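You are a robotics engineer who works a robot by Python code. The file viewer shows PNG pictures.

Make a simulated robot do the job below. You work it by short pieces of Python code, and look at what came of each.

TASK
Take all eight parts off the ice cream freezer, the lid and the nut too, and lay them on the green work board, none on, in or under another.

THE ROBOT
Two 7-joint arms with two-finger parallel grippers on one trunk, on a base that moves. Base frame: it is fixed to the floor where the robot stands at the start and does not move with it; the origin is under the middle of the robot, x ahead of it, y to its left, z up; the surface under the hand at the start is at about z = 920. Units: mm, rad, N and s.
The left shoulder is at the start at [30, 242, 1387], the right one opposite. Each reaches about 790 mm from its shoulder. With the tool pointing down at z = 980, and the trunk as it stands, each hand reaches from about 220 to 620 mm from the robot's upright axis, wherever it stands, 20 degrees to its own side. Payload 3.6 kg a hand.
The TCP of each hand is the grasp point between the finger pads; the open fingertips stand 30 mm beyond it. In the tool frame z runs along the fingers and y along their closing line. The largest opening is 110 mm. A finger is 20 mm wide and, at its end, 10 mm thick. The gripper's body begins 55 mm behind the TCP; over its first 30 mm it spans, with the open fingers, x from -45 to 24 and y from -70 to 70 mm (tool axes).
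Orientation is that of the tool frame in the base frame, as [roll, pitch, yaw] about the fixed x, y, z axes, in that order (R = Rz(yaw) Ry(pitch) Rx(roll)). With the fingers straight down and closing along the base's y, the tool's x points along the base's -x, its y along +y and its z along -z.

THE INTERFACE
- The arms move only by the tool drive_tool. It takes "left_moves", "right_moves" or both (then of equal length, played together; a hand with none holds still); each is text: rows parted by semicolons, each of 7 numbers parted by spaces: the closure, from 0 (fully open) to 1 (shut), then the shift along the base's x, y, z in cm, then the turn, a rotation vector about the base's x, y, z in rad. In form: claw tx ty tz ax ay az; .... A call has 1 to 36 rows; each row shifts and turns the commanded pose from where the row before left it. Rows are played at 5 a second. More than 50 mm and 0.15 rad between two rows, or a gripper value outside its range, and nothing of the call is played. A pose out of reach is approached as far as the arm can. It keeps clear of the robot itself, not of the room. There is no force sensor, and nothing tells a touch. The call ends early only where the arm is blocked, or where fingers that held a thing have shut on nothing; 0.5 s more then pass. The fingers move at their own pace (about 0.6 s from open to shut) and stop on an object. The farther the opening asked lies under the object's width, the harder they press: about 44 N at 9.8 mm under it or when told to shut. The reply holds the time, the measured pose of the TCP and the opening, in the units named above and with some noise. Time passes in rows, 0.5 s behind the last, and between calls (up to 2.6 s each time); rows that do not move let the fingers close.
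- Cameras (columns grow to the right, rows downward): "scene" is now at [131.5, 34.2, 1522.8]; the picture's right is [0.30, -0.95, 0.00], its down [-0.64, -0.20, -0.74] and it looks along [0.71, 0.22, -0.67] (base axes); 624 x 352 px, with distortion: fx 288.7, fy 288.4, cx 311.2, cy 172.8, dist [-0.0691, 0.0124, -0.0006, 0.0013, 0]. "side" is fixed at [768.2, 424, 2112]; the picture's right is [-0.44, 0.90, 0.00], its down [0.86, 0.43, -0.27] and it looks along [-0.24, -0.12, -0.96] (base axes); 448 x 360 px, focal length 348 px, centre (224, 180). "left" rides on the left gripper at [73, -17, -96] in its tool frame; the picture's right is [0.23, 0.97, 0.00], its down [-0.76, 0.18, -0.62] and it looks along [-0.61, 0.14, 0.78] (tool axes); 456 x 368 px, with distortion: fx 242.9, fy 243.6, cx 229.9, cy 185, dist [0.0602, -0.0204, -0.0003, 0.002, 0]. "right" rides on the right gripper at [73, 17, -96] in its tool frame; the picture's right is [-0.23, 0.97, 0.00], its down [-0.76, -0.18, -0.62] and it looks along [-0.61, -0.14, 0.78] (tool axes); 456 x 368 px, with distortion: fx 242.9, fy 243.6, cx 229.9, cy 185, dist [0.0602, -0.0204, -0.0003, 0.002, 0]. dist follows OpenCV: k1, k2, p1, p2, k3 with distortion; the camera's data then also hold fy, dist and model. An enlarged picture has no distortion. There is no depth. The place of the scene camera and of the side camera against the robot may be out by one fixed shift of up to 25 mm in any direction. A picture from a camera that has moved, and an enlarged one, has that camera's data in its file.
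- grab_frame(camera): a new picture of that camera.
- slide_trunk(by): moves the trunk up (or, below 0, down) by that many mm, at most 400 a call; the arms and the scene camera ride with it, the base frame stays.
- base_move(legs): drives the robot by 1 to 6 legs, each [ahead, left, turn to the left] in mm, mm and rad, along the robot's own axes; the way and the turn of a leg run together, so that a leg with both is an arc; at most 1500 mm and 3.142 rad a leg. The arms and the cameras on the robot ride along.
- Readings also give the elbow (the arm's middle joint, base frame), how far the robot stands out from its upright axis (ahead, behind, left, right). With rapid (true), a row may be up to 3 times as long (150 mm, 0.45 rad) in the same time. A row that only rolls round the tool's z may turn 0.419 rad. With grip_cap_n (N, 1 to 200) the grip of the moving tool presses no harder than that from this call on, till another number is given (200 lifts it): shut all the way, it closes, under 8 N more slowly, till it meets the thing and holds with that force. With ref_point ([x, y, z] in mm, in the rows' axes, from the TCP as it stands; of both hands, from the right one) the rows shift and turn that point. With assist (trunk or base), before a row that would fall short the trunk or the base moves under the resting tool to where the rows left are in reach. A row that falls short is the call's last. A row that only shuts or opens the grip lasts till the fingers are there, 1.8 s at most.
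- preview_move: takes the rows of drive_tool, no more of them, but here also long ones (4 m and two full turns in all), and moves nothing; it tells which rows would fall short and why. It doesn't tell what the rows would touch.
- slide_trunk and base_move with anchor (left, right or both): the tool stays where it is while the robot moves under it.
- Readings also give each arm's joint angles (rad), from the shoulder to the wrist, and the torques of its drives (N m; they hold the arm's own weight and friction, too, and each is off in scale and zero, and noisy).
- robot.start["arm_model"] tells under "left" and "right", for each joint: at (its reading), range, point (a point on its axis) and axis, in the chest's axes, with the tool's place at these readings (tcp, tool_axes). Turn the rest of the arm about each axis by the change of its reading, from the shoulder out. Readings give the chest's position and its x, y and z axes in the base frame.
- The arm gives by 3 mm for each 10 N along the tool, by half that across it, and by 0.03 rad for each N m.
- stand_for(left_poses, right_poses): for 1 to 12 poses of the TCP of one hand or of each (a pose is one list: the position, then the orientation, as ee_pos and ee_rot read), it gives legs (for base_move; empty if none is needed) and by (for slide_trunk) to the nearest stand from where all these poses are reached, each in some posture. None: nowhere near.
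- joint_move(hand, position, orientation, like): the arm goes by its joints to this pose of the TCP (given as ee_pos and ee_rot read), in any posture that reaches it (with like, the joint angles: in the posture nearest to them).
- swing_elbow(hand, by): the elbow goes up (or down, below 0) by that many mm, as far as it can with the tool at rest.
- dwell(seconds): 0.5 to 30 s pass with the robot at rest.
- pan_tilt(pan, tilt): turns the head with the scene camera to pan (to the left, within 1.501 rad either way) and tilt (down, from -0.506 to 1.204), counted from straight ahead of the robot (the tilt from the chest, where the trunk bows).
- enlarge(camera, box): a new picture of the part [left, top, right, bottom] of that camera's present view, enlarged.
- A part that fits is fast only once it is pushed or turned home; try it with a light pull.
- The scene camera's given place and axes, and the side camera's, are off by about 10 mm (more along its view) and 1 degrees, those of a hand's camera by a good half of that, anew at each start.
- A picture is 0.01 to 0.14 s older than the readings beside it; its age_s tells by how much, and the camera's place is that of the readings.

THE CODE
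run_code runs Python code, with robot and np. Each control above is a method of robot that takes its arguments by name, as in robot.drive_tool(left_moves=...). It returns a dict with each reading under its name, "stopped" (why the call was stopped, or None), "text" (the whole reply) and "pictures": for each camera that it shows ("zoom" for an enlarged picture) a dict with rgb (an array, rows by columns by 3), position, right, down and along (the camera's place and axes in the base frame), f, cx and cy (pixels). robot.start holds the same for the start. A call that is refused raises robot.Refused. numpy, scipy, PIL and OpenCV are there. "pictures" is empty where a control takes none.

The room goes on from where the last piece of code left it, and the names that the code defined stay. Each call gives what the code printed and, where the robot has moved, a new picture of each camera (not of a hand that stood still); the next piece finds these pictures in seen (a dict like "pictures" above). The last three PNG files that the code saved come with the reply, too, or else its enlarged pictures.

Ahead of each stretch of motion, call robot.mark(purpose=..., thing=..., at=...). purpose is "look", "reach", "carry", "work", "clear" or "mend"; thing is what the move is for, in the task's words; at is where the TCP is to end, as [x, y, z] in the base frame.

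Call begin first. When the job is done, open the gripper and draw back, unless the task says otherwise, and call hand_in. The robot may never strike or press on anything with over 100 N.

Request:
begin()

```text
The code runs in /workdir/runs/start0.
clock: 0.0
left_ee_pos: [388.4, 289.6, 1398.9]
left_ee_rot: [-3.14, 0.0, 3.141]
left_finger_gap: 110.1
left_joint angles: [2.285, 0.972, -1.792, 1.824, 2.859, -2.283, 1.695]
left_joint torques: [11.35, -4.34, 5.99, -2.06, 0.06, 0.13, -0.1]
left_elbow: [189.2, 482.8, 1508.5]
right_ee_pos: [410.0, -41.4, 1387.9]
right_ee_rot: [3.141, -0.004, 3.14]
right_finger_gap: 109.9
right_joint angles: [2.136, 0.298, -1.665, 1.552, -1.731, 2.023, -2.566]
right_joint torques: [14.95, 3.21, 7.54, -2.29, 0.07, -0.01, 0.08]
right_elbow: [294.9, -304.5, 1543.0]
trunk travel left (down, up): [-500.0, 263.0]
robot x, y, heading: [-2.2, -1.1, -0.006]
stands out: [467.0, 270.0, 554.0, 368.0]
chest position: [11.3, 0.9, 1387.0]
chest axes: [[0.9996, 0.0, -0.028], [0.0, 1.0, -0.0001], [0.028, 0.0001, 0.9996]]
head pan, tilt: [0.305, 0.737]
at 0 s; pictures: scene, right, left, side
```

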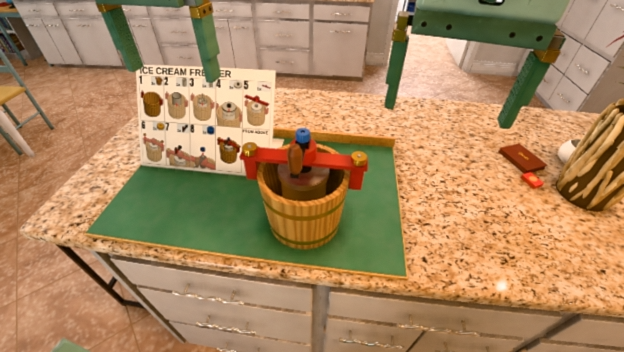

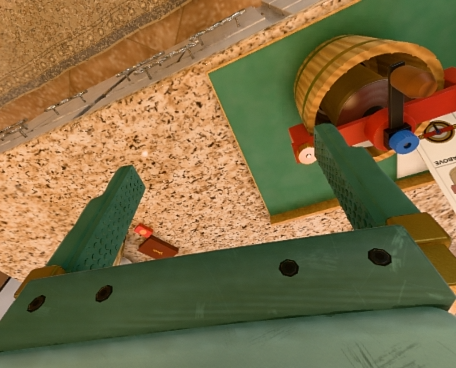

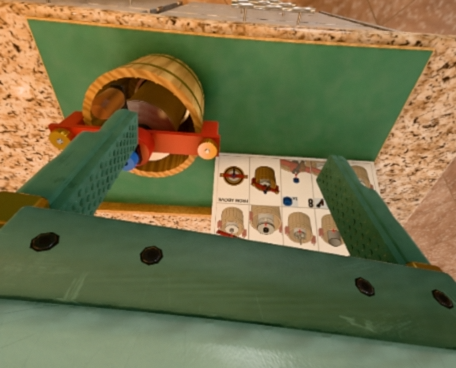

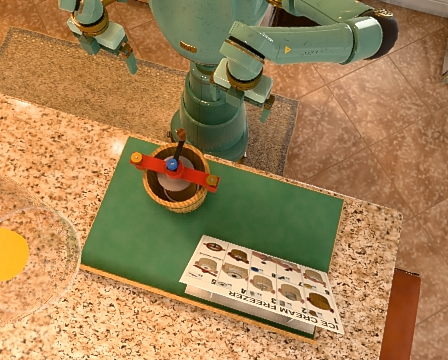

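```python
from PIL import Image
import json
print({k:(v if k not in('pictures','text') else None) for k,v in robot.start.items()})
def save(p,name,scale=1):
    im=Image.fromarray(np.asarray(p['rgb']).astype(np.uint8))
    if scale!=1: im=im.resize((int(im.width*scale),int(im.height*scale)),Image.LANCZOS)
    im.save(name)
def zoom(cam,box,name,scale=1):
    r=robot.enlarge(camera=cam,box=box); p=r['pictures']['zoom']; save(p,name,scale); print(p['rgb'].shape,{k:v for k,v in p.items() if k!='rgb'}); return p
z1=zoom('scene',[130,60,285,180],'a.png')
z2=zoom('scene',[230,115,380,255],'b.png')
z3=zoom('side',[120,120,230,220],'c.png')
```

```text
{'stopped': None, 'text': None, 'clock': 0.0, 'left_ee_pos': [388.4, 289.6, 1398.9], 'left_ee_rot': [-3.14, 0.0, 3.141], 'left_finger_gap': 110.1, 'left_joint angles': [2.285, 0.972, -1.792, 1.824, 2.859, -2.283, 1.695], 'left_joint torques': [11.35, -4.34, 5.99, -2.06, 0.06, 0.13, -0.1], 'left_elbow': [189.2, 482.8, 1508.5], 'right_ee_pos': [410.0, -41.4, 1387.9], 'right_ee_rot': [3.141, -0.004, 3.14], 'right_finger_gap': 109.9, 'right_joint angles': [2.136, 0.298, -1.665, 1.552, -1.731, 2.023, -2.566], 'right_joint torques': [14.95, 3.21, 7.54, -2.29, 0.07, -0.01, 0.08], 'right_elbow': [294.9, -304.5, 1543.0], 'trunk travel left (down, up)': [-500.0, 263.0], 'robot x, y, heading': [-2.2, -1.1, -0.006], 'stands out': [467.0, 270.0, 554.0, 368.0], 'chest position': [11.3, 0.9, 1387.0], 'chest axes': [[0.9996, 0.0, -0.028], [0.0, 1.0, -0.0001], [0.028, 0.0001, 0.9996]], 'head pan, tilt': [0.305, 0.737], 'pictures': None, 'arm_model': {'left': {'at': [2.28429, 0.97232, -1.79245, 1.823, 2.85972, -2.28289, 1.69471], 'range': [[-1.15192, 2.96706], [-0.40143, 2.56563], [-2.56563, 2.56563], [0.03491, 2.51327], [-2.86234, 2.86234], [-2.86234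, 2.86234], [-3.00197, 3.00197]], 'point': [[19.4, 173.5, 0.3], [19.4, 241.5, 0.3], [59.3, 318.9, 34.8], [174.3, 483.3, 126.0], [249.2, 434.5, 162.8], [371.2, 289.9, 213.3], [372.8, 289.9, 158.3]], 'axis': [[0.0, -1.0, -0.0001], [-0.6548, -0.0001, 0.7558], [-0.4259, -0.8261, -0.369], [0.5015, 0.124, -0.8562], [-0.623, 0.7385, -0.2579], [-0.8733, 0.1066, 0.4753], [-0.0286, 0.0003, 0.9996]], 'slides': [False, False, False, False, False, False, False], 'tcp': [376.6, 289.8, 23.4], 'tool_axes': [[-0.9996, -0.0008, -0.0286], [-0.0008, 1.0, -0.0003], [0.0286, -0.0003, -0.9996]]}, 'right': {'at': [2.13611, 0.29845, -1.6647, 1.55247, -1.73189, 2.02336, -2.56476], 'range': [[-1.15192, 2.96706], [-0.40143, 2.56563], [-2.56563, 2.56563], [0.03491, 2.51327], [-2.86234, 2.86234], [-2.86234, 2.86234], [-3.00197, 3.00197]], 'point': [[19.4, -173.9, 0.2], [19.4, -241.9, 0.2], [95.0, -269.4, 48.2], [279.9, -305.9, 162.3], [332.0, -227.8, 185.2], [393.1, -42.5, 202.3], [394.6, -42.5, 147.3]], 'axis': [[0.0, -1.0, -0.0001], [0.536, 0.0001, -0.8442], [0.8069, -0.2941, 0.5122], [-0.5103, 0.0895, 0.8553], [0.3122, 0.946, 0.0872], [-0.4578, 0.727, -0.5117], [0.0268, 0.0012, -0.9996]], 'slides': [False, False, False, False, False, False, False], 'tcp': [398.2, -42.3, 12.4], 'tool_axes': [[-0.9996, 0.0012, -0.0268], [0.0012, 1.0, 0.0012], [0.0268, 0.0012, -0.9996]]}}}
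(350, 624, 3) {'position': array([ 131.5,   34.2, 1522.8]), 'right': array([ 0.3002, -0.9539,  0.    ]), 'down': array([-0.6407, -0.2017, -0.7408]), 'along': array([ 0.7066,  0.2224, -0.6717]), 'f': 810.4, 'cx': 613.3, 'cy': 328.9, 'age_s': 0.037}
(350, 624, 3) {'position': array([ 131.5,   34.2, 1522.8]), 'right': array([ 0.3002, -0.9539,  0.    ]), 'down': array([-0.6407, -0.2017, -0.7408]), 'along': array([ 0.7066,  0.2224, -0.6717]), 'f': 713.9, 'cx': 327.8, 'cy': 144.1, 'age_s': 0.037}
(360, 448, 3) {'position': array([ 768.2,  424. , 2112. ]), 'right': array([-0.4433,  0.8964,  0.    ]), 'down': array([ 0.8635,  0.4271, -0.2682]), 'along': array([-0.2404, -0.1189, -0.9634]), 'f': 1253.5, 'cx': 400.4, 'cy': 216.0, 'age_s': 0.061}
at 0 s; pictures: a.png, b.png, c.png
```

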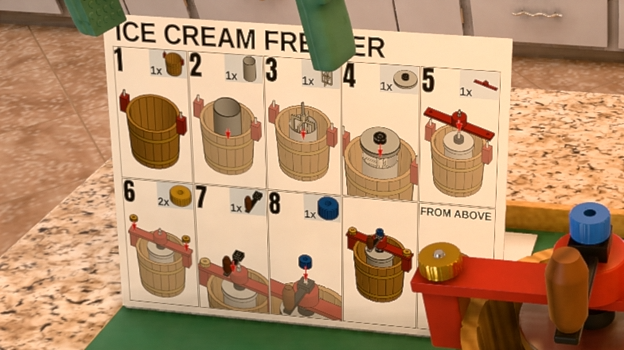

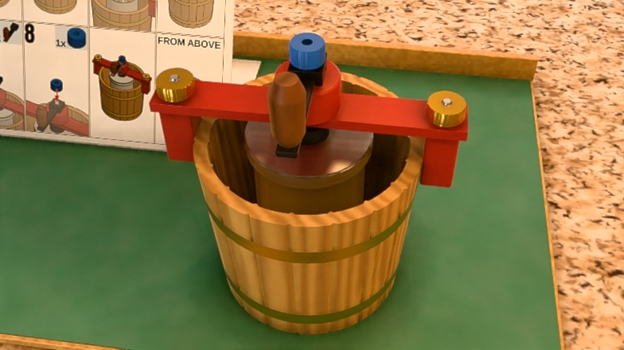

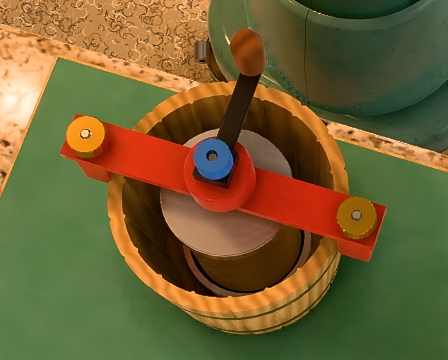

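```python
z=zoom('scene',[138,72,218,120],'a.png',1.7)
z=zoom('scene',[198,76,282,128],'b.png',1.7)
z=zoom('scene',[138,120,222,172],'c.png',1.7)
```

```text
(350, 624, 3) {'position': array([ 131.5,   34.2, 1522.8]), 'right': array([ 0.3002, -0.9539,  0.    ]), 'down': array([-0.6407, -0.2017, -0.7408]), 'along': array([ 0.7066,  0.2224, -0.6717]), 'f': 1982.8, 'cx': 1251.6, 'cy': 716.5, 'age_s': 0.037}
(350, 624, 3) {'position': array([ 131.5,   34.2, 1522.8]), 'right': array([ 0.3002, -0.9539,  0.    ]), 'down': array([-0.6407, -0.2017, -0.7408]), 'along': array([ 0.7066,  0.2224, -0.6717]), 'f': 1879.1, 'cx': 783.2, 'cy': 642.4, 'age_s': 0.037}
(350, 624, 3) {'position': array([ 131.5,   34.2, 1522.8]), 'right': array([ 0.3002, -0.9539,  0.    ]), 'down': array([-0.6407, -0.2017, -0.7408]), 'along': array([ 0.7066,  0.2224, -0.6717]), 'f': 1885.5, 'cx': 1188.0, 'cy': 354.9, 'age_s': 0.037}
at 0 s; pictures: a.png, b.png, c.png
```

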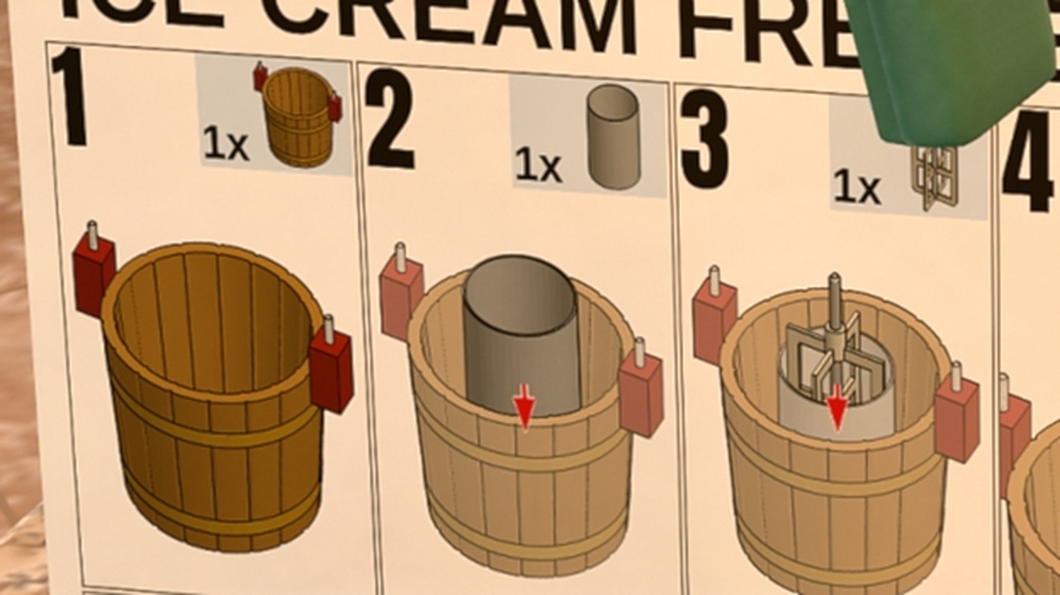

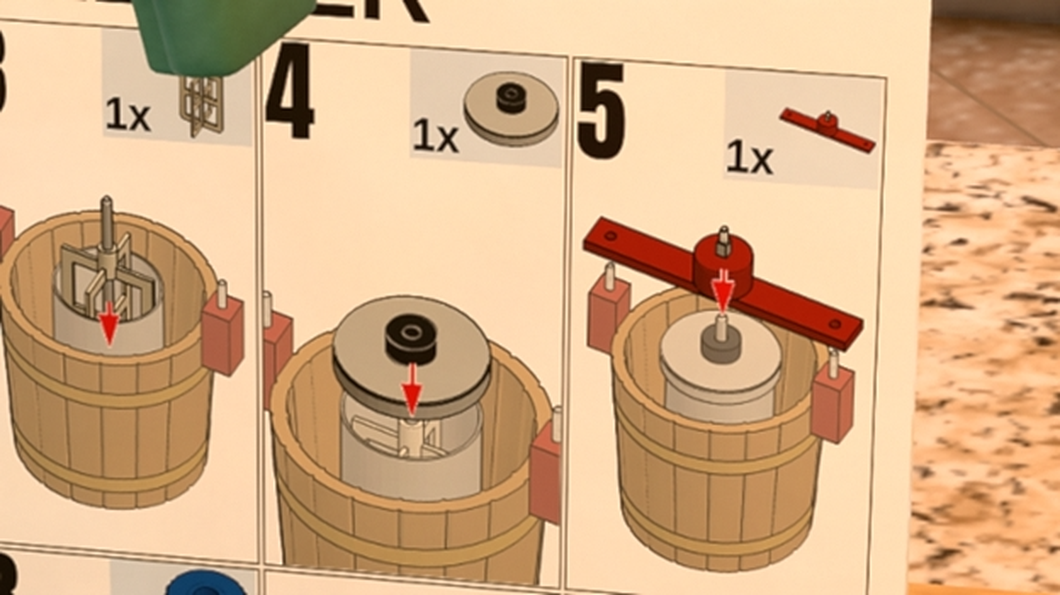

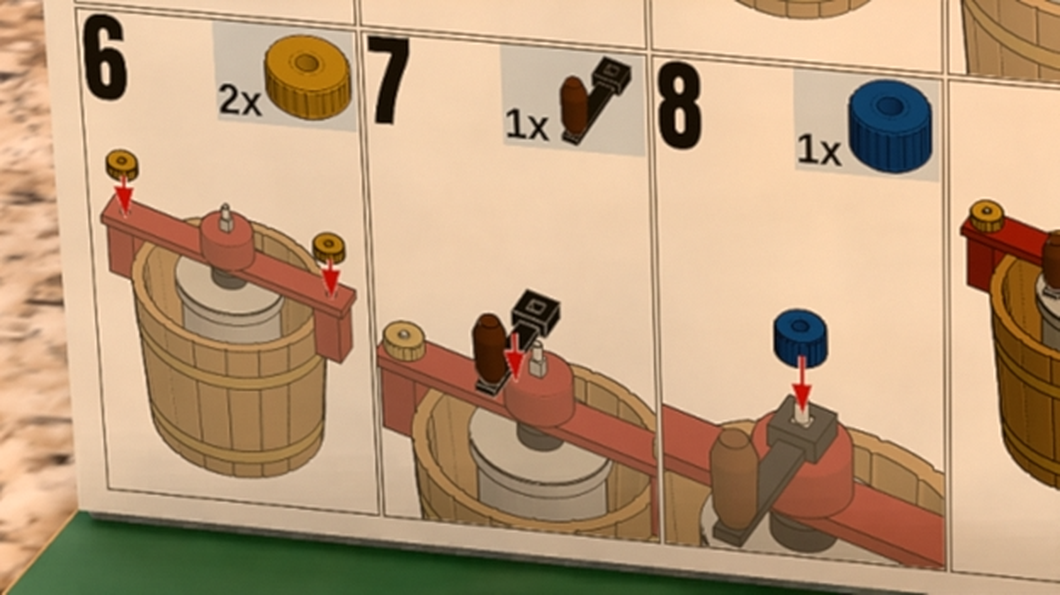

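```python
zs=zoom('scene',[235,120,375,200],'a.png',1.7)
zl=zoom('left',[40,45,230,185],'b.png',2)
zr=zoom('right',[280,25,456,175],'c.png',2)
```

```text
(350, 624, 3) {'position': array([ 131.5,   34.2, 1522.8]), 'right': array([ 0.3002, -0.9539,  0.    ]), 'down': array([-0.6407, -0.2017, -0.7408]), 'along': array([ 0.7066,  0.2224, -0.6717]), 'f': 1253.4, 'cx': 339.7, 'cy': 231.1, 'age_s': 0.037}
(373, 456, 3) {'position': array([ 315.5,  271.7, 1495.1]), 'right': array([-2.273e-01,  9.739e-01, -8.000e-04]), 'down': array([0.7611, 0.1782, 0.6237]), 'along': array([ 0.6075,  0.1411, -0.7816]), 'f': 596.8, 'cx': 455.7, 'cy': 354.6, 'age_s': 0.031}
(373, 456, 3) {'position': array([ 337.5,  -25. , 1482.6]), 'right': array([0.2301, 0.9732, 0.0016]), 'down': array([ 0.7614, -0.1811,  0.6224]), 'along': array([ 0.606 , -0.142 , -0.7827]), 'f': 619.0, 'cx': -111.0, 'cy': 396.7, 'age_s': 0.03}
at 0 s; pictures: a.png, b.png, c.png
```

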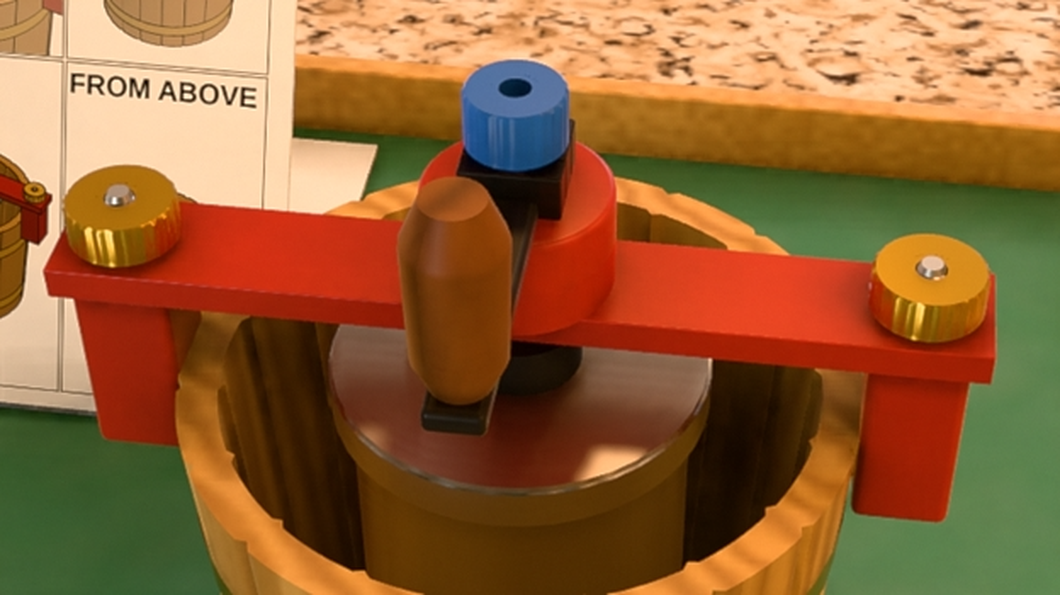

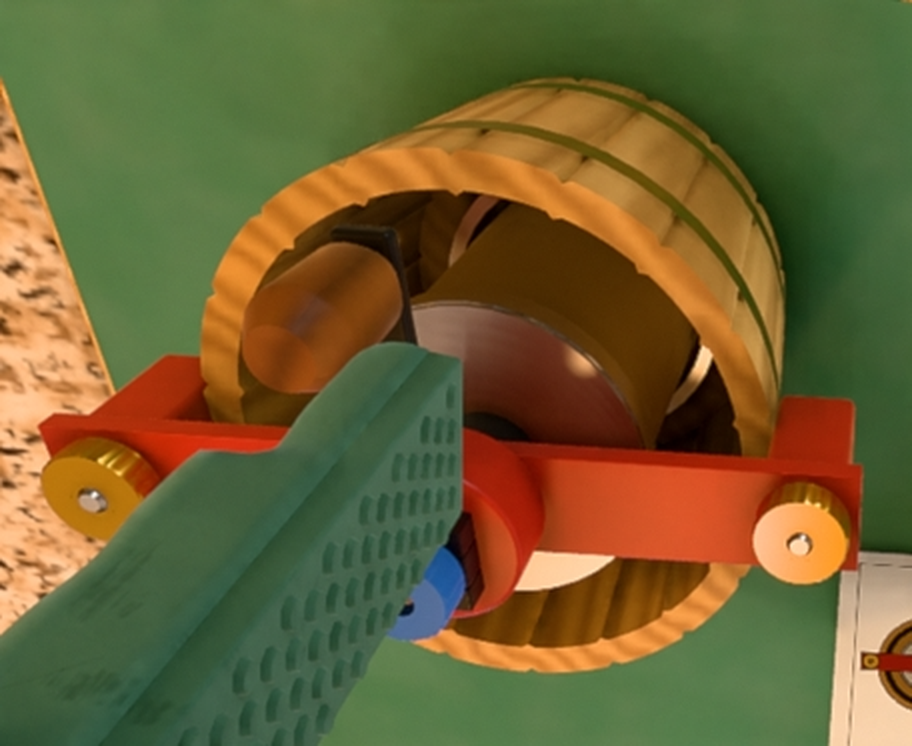

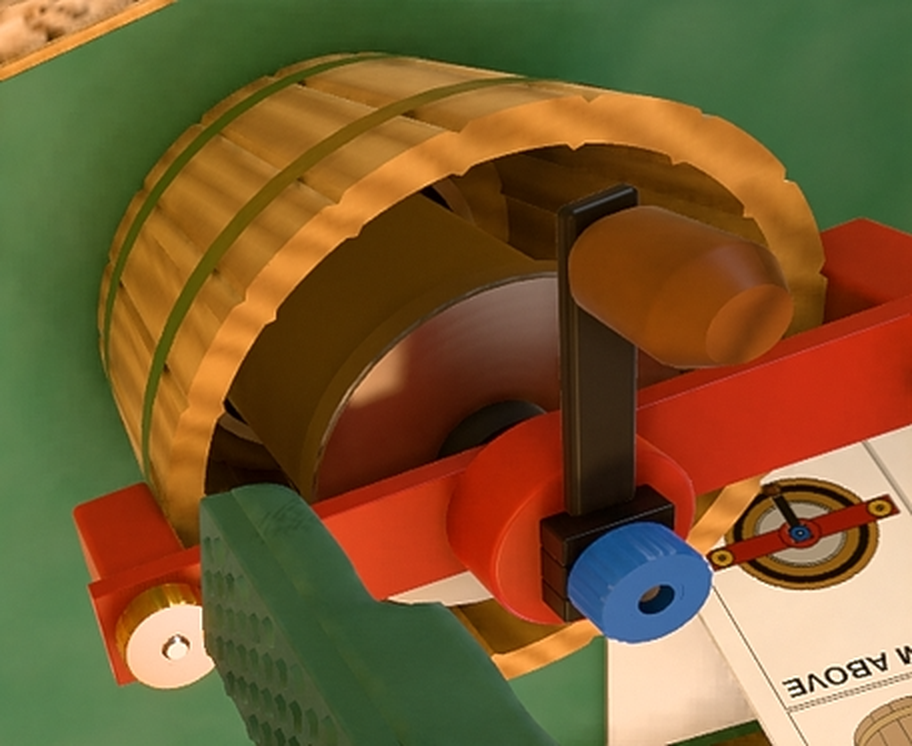

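```python
import cv2
from scipy.spatial.transform import Rotation as Rot
from scipy.optimize import least_squares
def ray(p,u,v,s=1):
    u=(u+0.5)/s-0.5; v=(v+0.5)/s-0.5
    if 'dist' in p and p['dist'] is not None:
        K=np.array([[p['f'],0,p['cx']],[0,p.get('fy',p['f']),p['cy']],[0,0,1.]])
        x,y=cv2.undistortPoints(np.array([[[u,v]]],float),K,np.array(p['dist'],float))[0,0]
    else: x=(u-p['cx'])/p['f']; y=(v-p['cy'])/p['f']
    d=np.array(p['along'])+x*np.array(p['right'])+y*np.array(p['down'])
    return np.array(p['position'],float),d/np.linalg.norm(d)
def tri(rs):
    A=np.zeros((3,3));b=np.zeros(3)
    for o,d in rs:
        M=np.eye(3)-np.outer(d,d);A+=M;b+=M@o
    x=np.linalg.solve(A,b)
    return x.round(1),[round(float(np.linalg.norm(np.cross(x-o,d))),1) for o,d in rs]
def atz(r,z):
    o,d=r; return (o+d*(z-o[2])/d[2]).round(1)
def proj(p,X,s=1):
    X=np.atleast_2d(X)-np.array(p['position']);z=X@p['along'];x=X@p['right']/z;y=X@p['down']/z
    if p.get('dist') is not None:
        k1,k2,p1,p2,k3=p['dist'];r=x*x+y*y;g=1+k1*r+k2*r*r+k3*r**3
        x,y=x*g+2*p1*x*y+p2*(r+2*x*x),y*g+p1*(r+2*y*y)+2*p2*x*y
    return (np.c_[p['cx']+p['f']*x,p['cy']+p.get('fy',p['f'])*y]+.5)*s-.5
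obs={'nutL':[(zs,119,192,1.7),(zl,799,545,2),(z3,357,215,1)],
'nutR':[(zs,932,263,1.7),(zl,90,501,2),(zr,177,648,2),(z3,85,133,1)],
'blue':[(zs,515,87,1.7),(zr,656,599,2),(z3,212,156,1),(zl,402,607,2)],
'handle':[(zs,450,199,1.7),(zl,280,357,2),(zr,747,325,2),(z3,245,39,1)]}
for k,o in obs.items():
    print(k,tri([ray(*a) for a in o]))
    h=[a for a in o if a[0] is zl or a[0] is zr]
    if len(h)==2: print('   hands',tri([ray(*a) for a in h]))
    print('   fixed',tri([ray(*a) for a in o if a[0] is zs or a[0] is z3]))
P=robot.start['pictures']
print({k:v for k,v in P['scene'].items() if k!='rgb'})
for n,o in {'nearR':[(P['scene'],406,277),(P['side'],129,136),(P['left'],26,19),(P['right'],208,72)],'nearL':[(P['scene'],87,234),(P['side'],344,199),(P['left'],432,50)],'farR':[(P['scene'],395,147),(P['side'],79,266),(P['right'],270,217)]}.items():
    print(n,tri([ray(*a) for a in o]),[atz(ray(*a),925) for a in o])
zb=zoom('side',[70,120,360,350],'a.png',2.3)
```

```text
nutL (array([ 534.5,  283.2, 1164.9]), [14.1, 16.8, 13.6])
   fixed (array([ 543.5,  285.4, 1174.2]), [9.2, 9.2])
nutR (array([ 570.6,   57.7, 1159.3]), [23.8, 14.1, 12.0, 13.6])
   hands (array([ 566.8,   50.5, 1145.4]), [2.8, 2.8])
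   fixed (array([ 580.9,   66.5, 1175.2]), [11.5, 11.5])
blue (array([ 553.4,  169.5, 1203.4]), [21.6, 10.9, 11.8, 11.7])
   hands (array([ 550.8,  165.5, 1190.7]), [1.8, 1.8])
   fixed (array([ 562.2,  176.1, 1219.3]), [10.1, 10.1])
handle (array([ 466. ,  154.8, 1234.3]), [20.9, 13.0, 10.6, 12.3])
   hands (array([ 461.5,  150.3, 1221.9]), [3.2, 3.2])
   fixed (array([ 477.2,  161.9, 1247.9]), [9.7, 9.7])
{'position': array([ 131.5,   34.2, 1522.8]), 'right': array([ 0.3002, -0.9539,  0.    ]), 'down': array([-0.6407, -0.2017, -0.7408]), 'along': array([ 0.7066,  0.2224, -0.6717]), 'f': 288.7, 'cx': 311.2, 'cy': 172.8, 'fy': 288.4, 'dist': array([-0.0691,  0.0124, -0.0006,  0.0013,  0.    ]), 'model': 'radial', 'age_s': 0.037}
nearR (array([467.9, -88.9, 942.4]), [23.6, 17.6, 16.2, 14.6]) [array([493.4, -73.2, 925. ]), array([ 476.3, -109.1,  925. ]), array([455.6, -94.8, 925. ]), array([ 461. , -101.3,  925. ])]
nearL (array([343.2, 680.4, 946.9]), [9.3, 12.1, 17.3]) [array([359.7, 716.1, 925. ]), array([348.2, 682.9, 925. ]), array([326.5, 692.7, 925. ])]
farR (array([945.9, -17.1, 929.6]), [19.1, 4.1, 19.4]) [array([973. ,  -3.1, 925. ]), array([949.7, -21.8, 925. ]), array([929. , -29.5, 925. ])]
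(360, 448, 3) {'position': array([ 768.2,  424. , 2112. ]), 'right': array([-0.4433,  0.8964,  0.    ]), 'down': array([ 0.8635,  0.4271, -0.2682]), 'along': array([-0.2404, -0.1189, -0.9634]), 'f': 537.9, 'cx': 237.9, 'cy': 95.0, 'age_s': 0.061}
at 0 s; pictures: a.png
```

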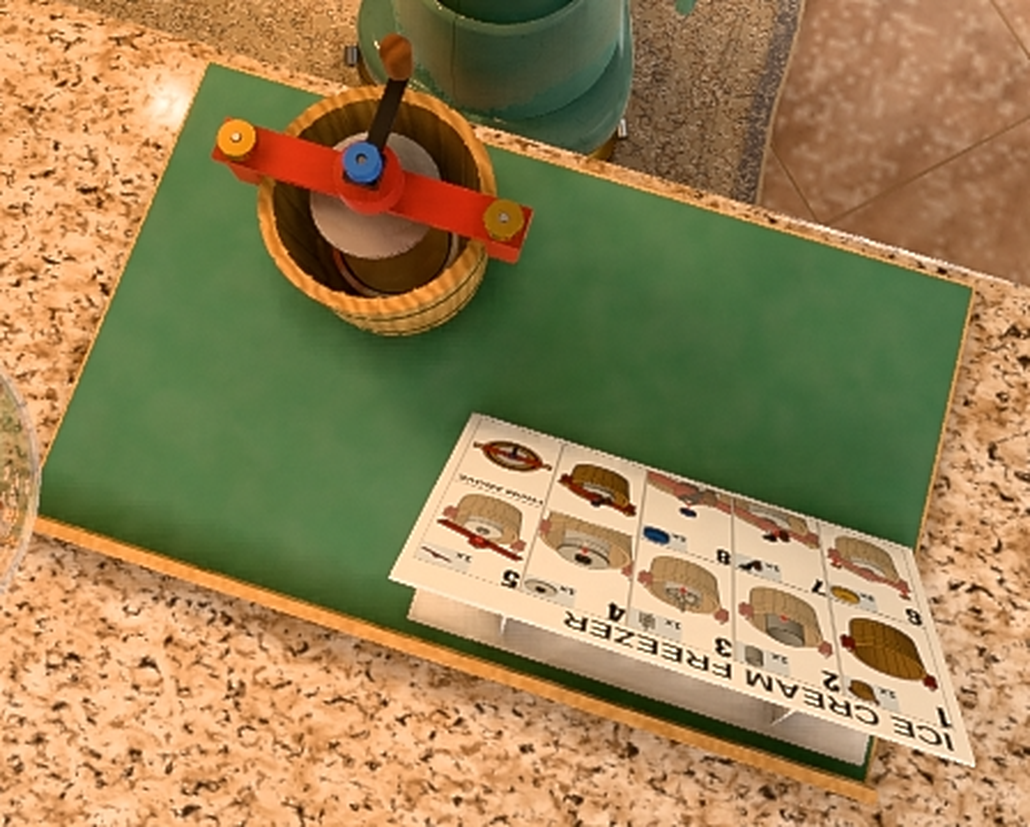

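```python
def Z(cam,box):
    return robot.enlarge(camera=cam,box=[int(b) for b in box])['pictures']['zoom']
from PIL import ImageDraw
def grid(p,s=1,step=50):
    im=Image.fromarray(np.asarray(p['rgb']).astype(np.uint8))
    if s!=1: im=im.resize((int(im.width*s),int(im.height*s)),Image.LANCZOS)
    return im
def mosaic(ps,name,cols=2):
    ims=[grid(p) for p in ps];w=max(i.width for i in ims);h=max(i.height for i in ims)
    rows=(len(ims)+cols-1)//cols
    M=Image.new('RGB',(w*cols,h*rows))
    for k,i in enumerate(ims): M.paste(i,((k%cols)*w,(k//cols)*h))
    M.save(name);print(name,w,h)
fl=Z('left',[0,0,456,368]);fr=Z('right',[0,0,456,368])
save(fl,'a.png',2.5);save(fr,'b.png',2.5)
sf=[Z('scene',[90,0,240,90]),Z('scene',[370,30,570,140])]
mosaic(sf,'c.png',1)
```

```text
c.png 624 350
at 0 s; pictures: a.png, b.png, c.png
```

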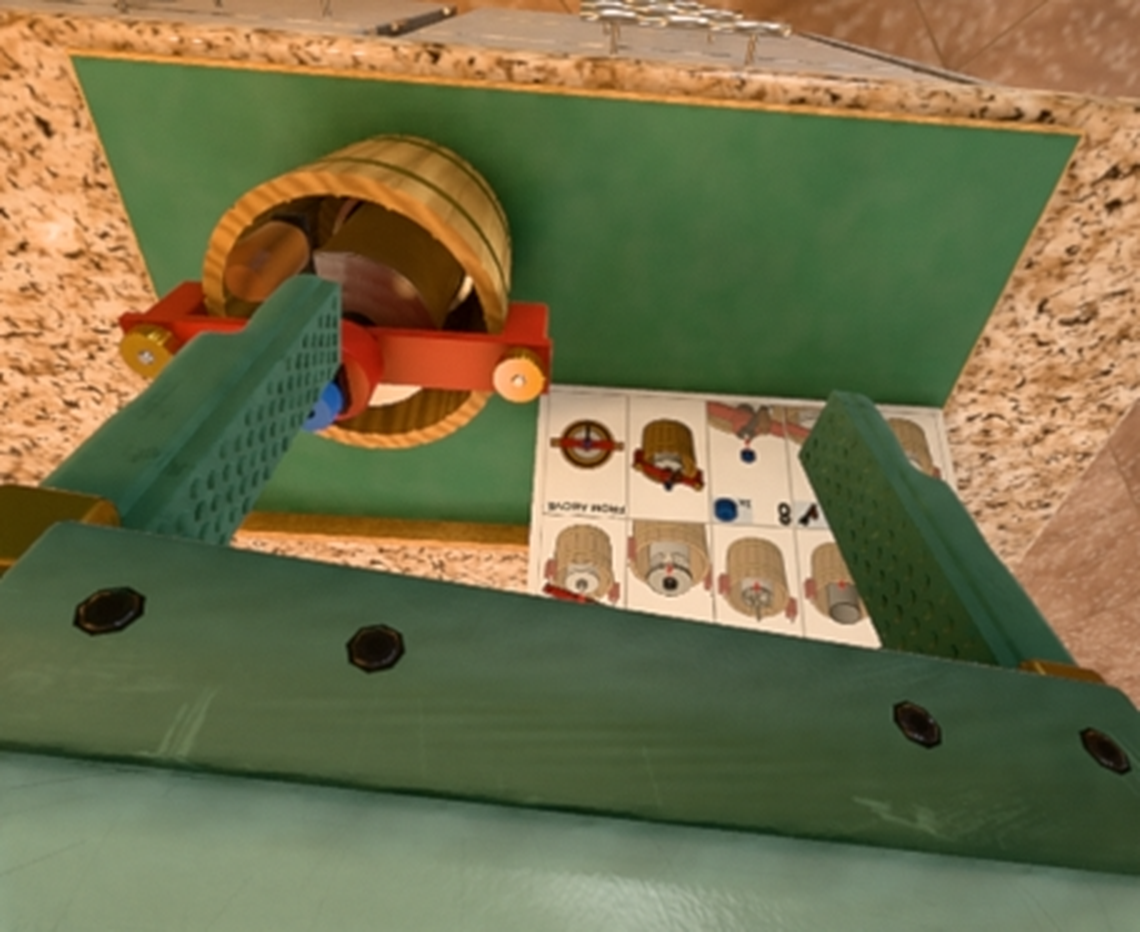

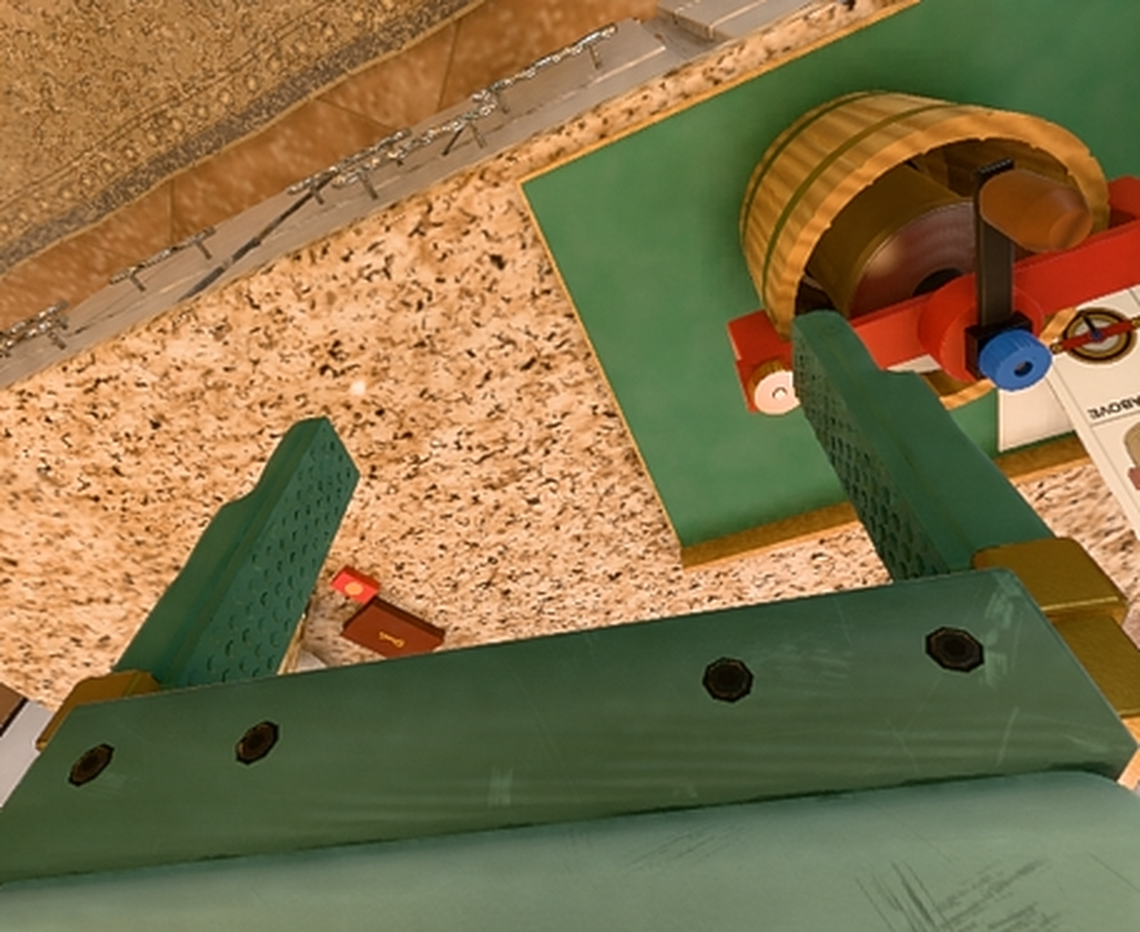

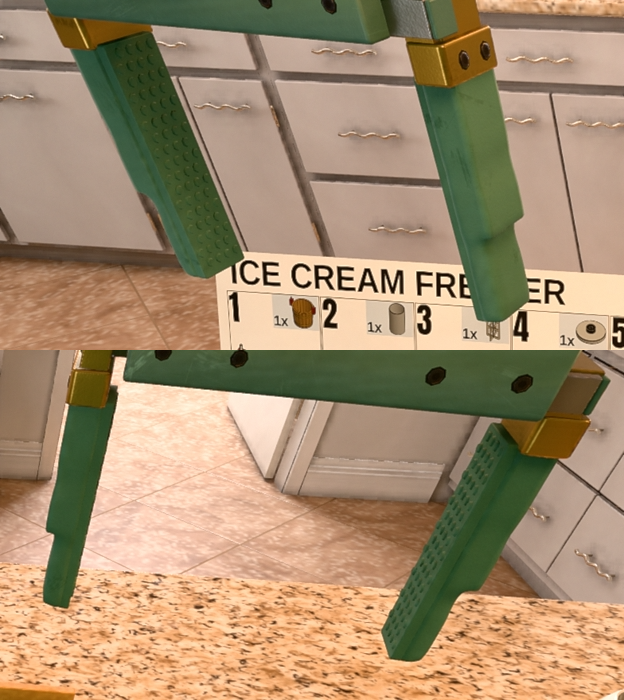

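```python
S=robot.start
def pose(r,h): return np.array(r[h+'_ee_pos'],float),Rot.from_euler('xyz',r[h+'_ee_rot'])
for h,p in(('left',fl),('right',fr)):
    t,R=pose(S,h)
    pts=np.array([[10,-55,30],[-10,-55,30],[10,55,30],[-10,55,30]])
    print(h,proj(p,t+R.apply(pts),2.5).round(0).tolist())
    print(' scene',proj(sf[0 if h=='left' else 1],t+R.apply(pts)).round(0).tolist())
sc=[Z('scene',[370,250,440,290]),Z('scene',[60,212,130,252]),Z('scene',[360,125,430,165]),Z('scene',[490,140,570,195])]
mosaic(sc,'a.png')
sd=[Z('side',[60,15,150,90]),Z('side',[205,55,295,130]),Z('side',[100,110,175,170]),Z('side',[305,170,380,230])]
mosaic(sd,'b.png')
```

```text
left [[337.0, 289.0], [338.0, 371.0], [820.0, 392.0], [784.0, 458.0]]
 scene [[484.0, 378.0], [517.0, 351.0], [205.0, 332.0], [247.0, 309.0]]
right [[339.0, 394.0], [376.0, 460.0], [829.0, 289.0], [827.0, 372.0]]
 scene [[459.0, 370.0], [446.0, 336.0], [112.0, 313.0], [115.0, 285.0]]
a.png 624 350
b.png 448 360
at 0 s; pictures: a.png, b.png
```

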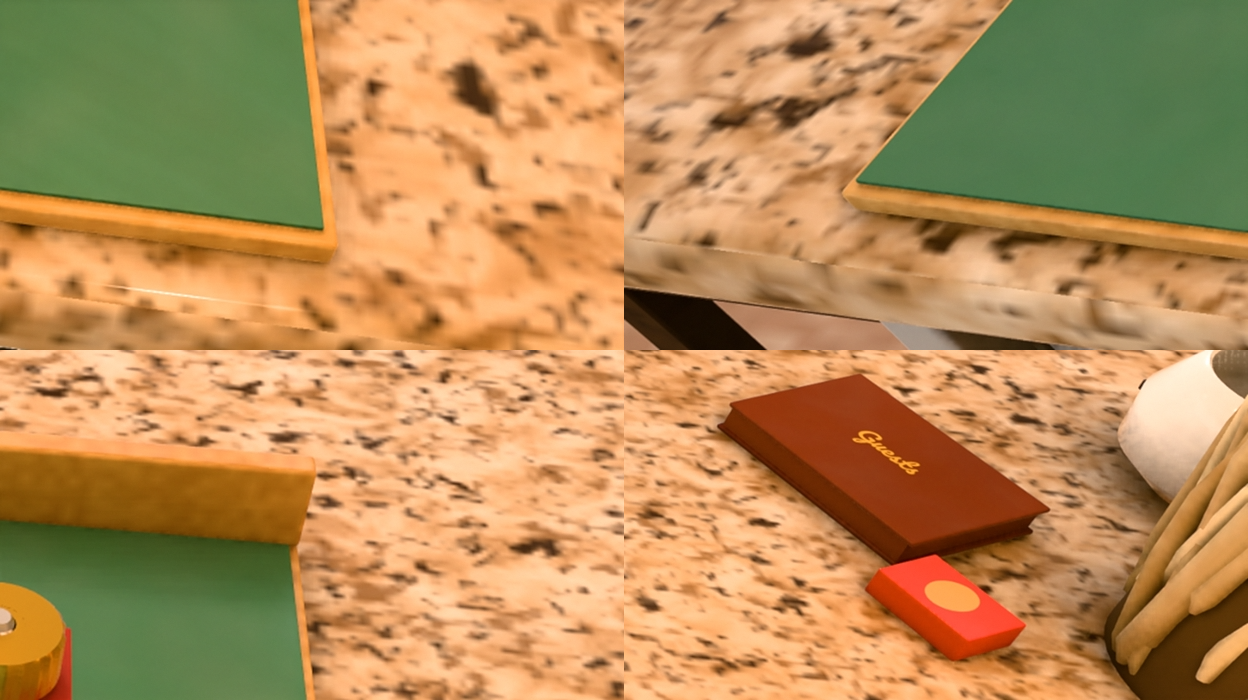

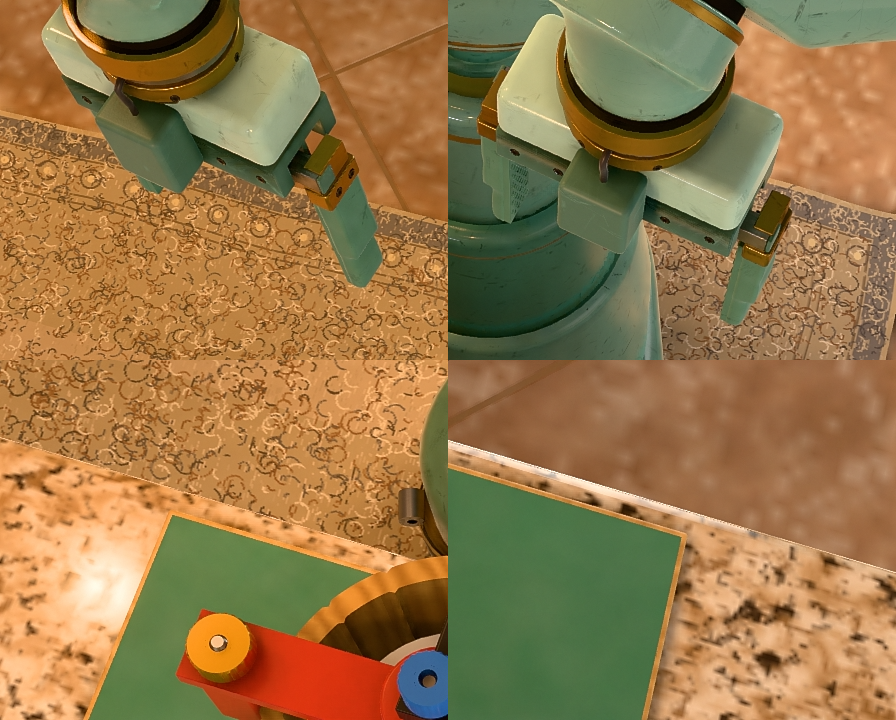

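```python
CAMS=['scene','side','left','right']
def corr(p,c):
    q=dict(p);A=np.c_[p['right'],p['down'],p['along']]
    q['position']=np.array(p['position'])+A@c[:3]
    B=A@Rot.from_rotvec(c[3:]).as_matrix()
    q['right'],q['down'],q['along']=B.T
    return q
def tp(r,h,v):
    t,R=pose(r,h);return t+R.apply(v)
OBS=[] # cam,pic,u,v,scale,point(name or xyz),sigma(px in shown picture)
def add(cam,p,s,lst,sig=2):
    for n,u,v in lst: OBS.append((cam,p,u,v,s,n,sig))
add('scene',zs,1.7,[('nutL',119,192),('nutR',932,263),('blue',515,87),('handle',450,199)])
add('left',zl,2,[('nutL',799,545),('nutR',90,501),('handle',280,357)])
add('right',zr,2,[('nutR',177,648),('blue',656,599),('handle',747,325)])
add('side',z3,1,[('nutL',357,215),('nutR',85,133),('blue',212,156),('handle',245,39)],1.2)
add('scene',sc[0],1,[('nearR',323,228)],3);add('scene',sc[1],1,[('nearL',856-624,181)],3);add('scene',sc[2],1,[('farR',290,545-350)],3);add('scene',sc[3],1,[('match',952-624,595-350)],3)
add('side',sd[2],1,[('nearR',173,515-360)]);add('side',sd[3],1,[('nearL',681-448,537-360)])
add('side',zb,2.3,[('cardR',473,413)])
add('left',fl,2.5,[('nearR',72,57),('nearL',1077,136),('cardR',541,383)])
add('right',fr,2.5,[('nearR',523,184),('farR',683,547),('match',355,589)])
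add('left',fl,2.5,[(tp(S,'left',[10,-55,30]),340,283),(tp(S,'left',[-10,-55,30]),341,362),(tp(S,'left',[10,55,30]),833,391),(tp(S,'left',[-10,55,30]),799,456)],3)
add('right',fr,2.5,[(tp(S,'right',[10,-55,30]),327,418),(tp(S,'right',[-10,-55,30]),360,474),(tp(S,'right',[10,55,30]),793,318),(tp(S,'right',[-10,55,30]),795,392)],3)
add('scene',sf[0],1,[(tp(S,'left',[10,55,30]),207,278),(tp(S,'left',[-10,55,30]),244,258),(tp(S,'left',[10,-55,30]),477,319)],3)
add('scene',sf[1],1,[(tp(S,'right',[10,55,30]),67,258),(tp(S,'right',[10,-55,30]),390,310),(tp(S,'right',[-10,-55,30]),382,282)],3)
add('side',sd[0],1,[(tp(S,'right',[-10,55,30]),347,281)],3)
add('side',sd[1],1,[(tp(S,'left',[-10,55,30]),720-448,319),(tp(S,'left',[-10,-55,30]),512-448,223)],3)
PT={'nutL':[535,283,1160],'nutR':[570,57,1160],'blue':[553,169,1200],'handle':[466,155,1230],'nearR':[467,-89,930],'nearL':[343,680,930],'farR':[945,-17,930],'match':[900,-400,930],'cardR':[700,300,930]}
CC={c:np.zeros(6) for c in CAMS}
def extra(P_):
    return [(P_['nutL'][2]-P_['nutR'][2])/0.5,*(((P_['nutL']+P_['nutR'])/2-P_['blue'])[:2]/0.7),(P_['nearR'][2]-P_['nearL'][2])/0.5,(P_['nearR'][2]-P_['farR'][2])/0.5]
def bundle(verbose=True):
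    global PT,CC
    names=list(PT)
    def un(x): return {c:x[6*i:6*i+6] for i,c in enumerate(CAMS)},{n:x[24+3*i:27+3*i] for i,n in enumerate(names)}
    def f(x):
        C,P_=un(x);r=[]
        for cam,p,u,v,s,n,sig in OBS:
            X=P_[n] if isinstance(n,str) else n
            r+=list((proj(corr(p,C[cam]),X,s)[0]-[u,v])/sig)
        for c in CAMS:
            k=(15,.0175) if c in('scene','side') else (6,.01)
            r+=list(C[c][:3]/k[0])+list(C[c][3:]/k[1])
        return np.array(r+extra(P_))
    x0=np.r_[np.concatenate([CC[c] for c in CAMS]),np.concatenate([np.array(PT[n],float) for n in names])]
    o=least_squares(f,x0,x_scale='jac',loss='soft_l1',f_scale=2)
    CC,PT=un(o.x);sg=np.sqrt(np.diag(np.linalg.inv(o.jac.T@o.jac)))
    if verbose:
        for c in CAMS: print(c,CC[c][:3].round(1),CC[c][3:].round(4))
        for i,n in enumerate(names): print(n,PT[n].round(1),sg[24+3*i:27+3*i].round(1))
        r=o.fun[:2*len(OBS)].reshape(-1,2);print('rms',np.sqrt((r**2).mean()))
        for ob,e in zip(OBS,r):
            if np.abs(e).max()>1.8: print('  ',ob[0],ob[5],e.round(1))
bundle()
```

```text
scene [  7.9  18.5 -18.9] [-0.0162  0.0057 -0.0014]
side [  6.2 -27.   19.3] [-0.0092  0.0078 -0.0083]
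left [-1.7  1.3  2.6] [ 0.0037 -0.0001 -0.0077]
right [ 4.7 -4.2 -6.8] [-0.0002  0.0041 -0.0003]
nutL [ 521.3  279.3 1156.3] [1.5 0.9 1.8]
nutR [ 558.8   57.2 1156.4] [1.6 0.8 1.8]
blue [ 540.1  168.3 1202.7] [1.4 0.8 1.6]
handle [ 455.2  154.2 1232.2] [1.  0.5 1. ]
nearR [458.6 -94.6 928.1] [2.8 1.7 4. ]
nearL [326.8 685.1 928.1] [2.9 4.3 4. ]
farR [917.3 -18.7 928.1] [7.  2.5 4.1]
match [ 894.9 -452.6  928.3] [20.9 14.1 17.2]
cardR [651.9 307.5 932.7] [3.6 2.2 5.9]
rms 0.52027660649739
at 0 s; pictures: none, as the robot has not moved
```

```python
def C(cam,p): return corr(p,CC[cam])
def circ(c,r,z,n=60):
    a=np.linspace(0,2*np.pi,n);return np.c_[c[0]+r*np.cos(a),c[1]+r*np.sin(a),np.full(n,z)]
def over(cam,p,curves,name,s=2):
    im=grid(p,s);d=ImageDraw.Draw(im);q=C(cam,p)
    for cv in curves:
        d.line([tuple(x) for x in proj(q,np.array(cv,float),s)],fill=(0,255,255),width=1)
    im.save(name)
def T(*o): return tri([ray(C(c,p),u,v,s) for c,p,u,v,s in o])
print('frame near-left top',T(('scene',zs,44,272,1.7),('left',zl,862,474,2),('side',z3,387,206,1)))
print('frame near-left bottom',T(('scene',zs,50,294,1.7),('left',zl,861,464,2)))
print('frame near-right top',T(('scene',zs,996,360,1.7),('left',zl,39,428,2),('right',zr,92,598,2),('side',z3,74,113,1)))
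print('frame near-right bottom',T(('scene',zs,990,383,1.7),('left',zl,57,414,2),('right',zr,89,583,2)))
print('crank end top L',T(('scene',zs,421,417,1.7),('right',zr,637,192,2),('left',zl,393,235,2)))
print('crank end top R',T(('scene',zs,487,420,1.7),('right',zr,565,218,2)))
print('hub near R top',T(('scene',zs,562,180,1.7),('right',zr,563,541,2)))
print('hub near R bot',T(('scene',zs,561,219,1.7),('right',zr,541,518,2)))
print('hub near L top',T(('scene',zs,458,172,1.7),('right',zr,673,505,2)))
ax=PT['blue'][:2]
cur=[circ(ax,15,1202.7),circ(ax,15,1184),circ(PT['nutL'],16,1154),circ(PT['nutL'],16,1142),circ(PT['nutR'],16,1154),circ(PT['nutR'],16,1142),circ(ax,28,1170),circ(ax,28,1142),circ(ax,100,1110),circ(ax,90,1110),circ(ax,57,1105),circ(ax,16,1105),circ(ax,85,930),circ(PT['handle'],14,1218),circ(PT['handle'],14,1190)]
over('scene',z2,cur,'a.png',2);over('right',zr,cur,'b.png',2.4);over('side',z3,cur,'c.png',2.4)
```

```text
frame near-left top (array([ 500.3,  295. , 1139.7]), [0.6, 0.5, 0.2])
frame near-left bottom (array([ 500.8,  294.5, 1131.5]), [0.3, 0.3])
frame near-right top (array([ 545.1,   35.1, 1140.1]), [0.6, 1.0, 0.3, 1.2])
frame near-right bottom (array([ 545.3,   36.1, 1130.5]), [0.2, 0.2, 0.3])
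crank end top L (array([ 443.9,  160.1, 1175.1]), [0.3, 0.6, 0.4])
crank end top R (array([ 446. ,  144.3, 1176.5]), [0.1, 0.1])
hub near R top (array([ 528.5,  152.1, 1184.9]), [0.2, 0.2])
hub near R bot (array([ 527.9,  152.1, 1172.5]), [0.2, 0.2])
hub near L top (array([ 524.8,  179.3, 1183.9]), [0.1, 0.1])
at 0 s; pictures: a.png, b.png, c.png
```

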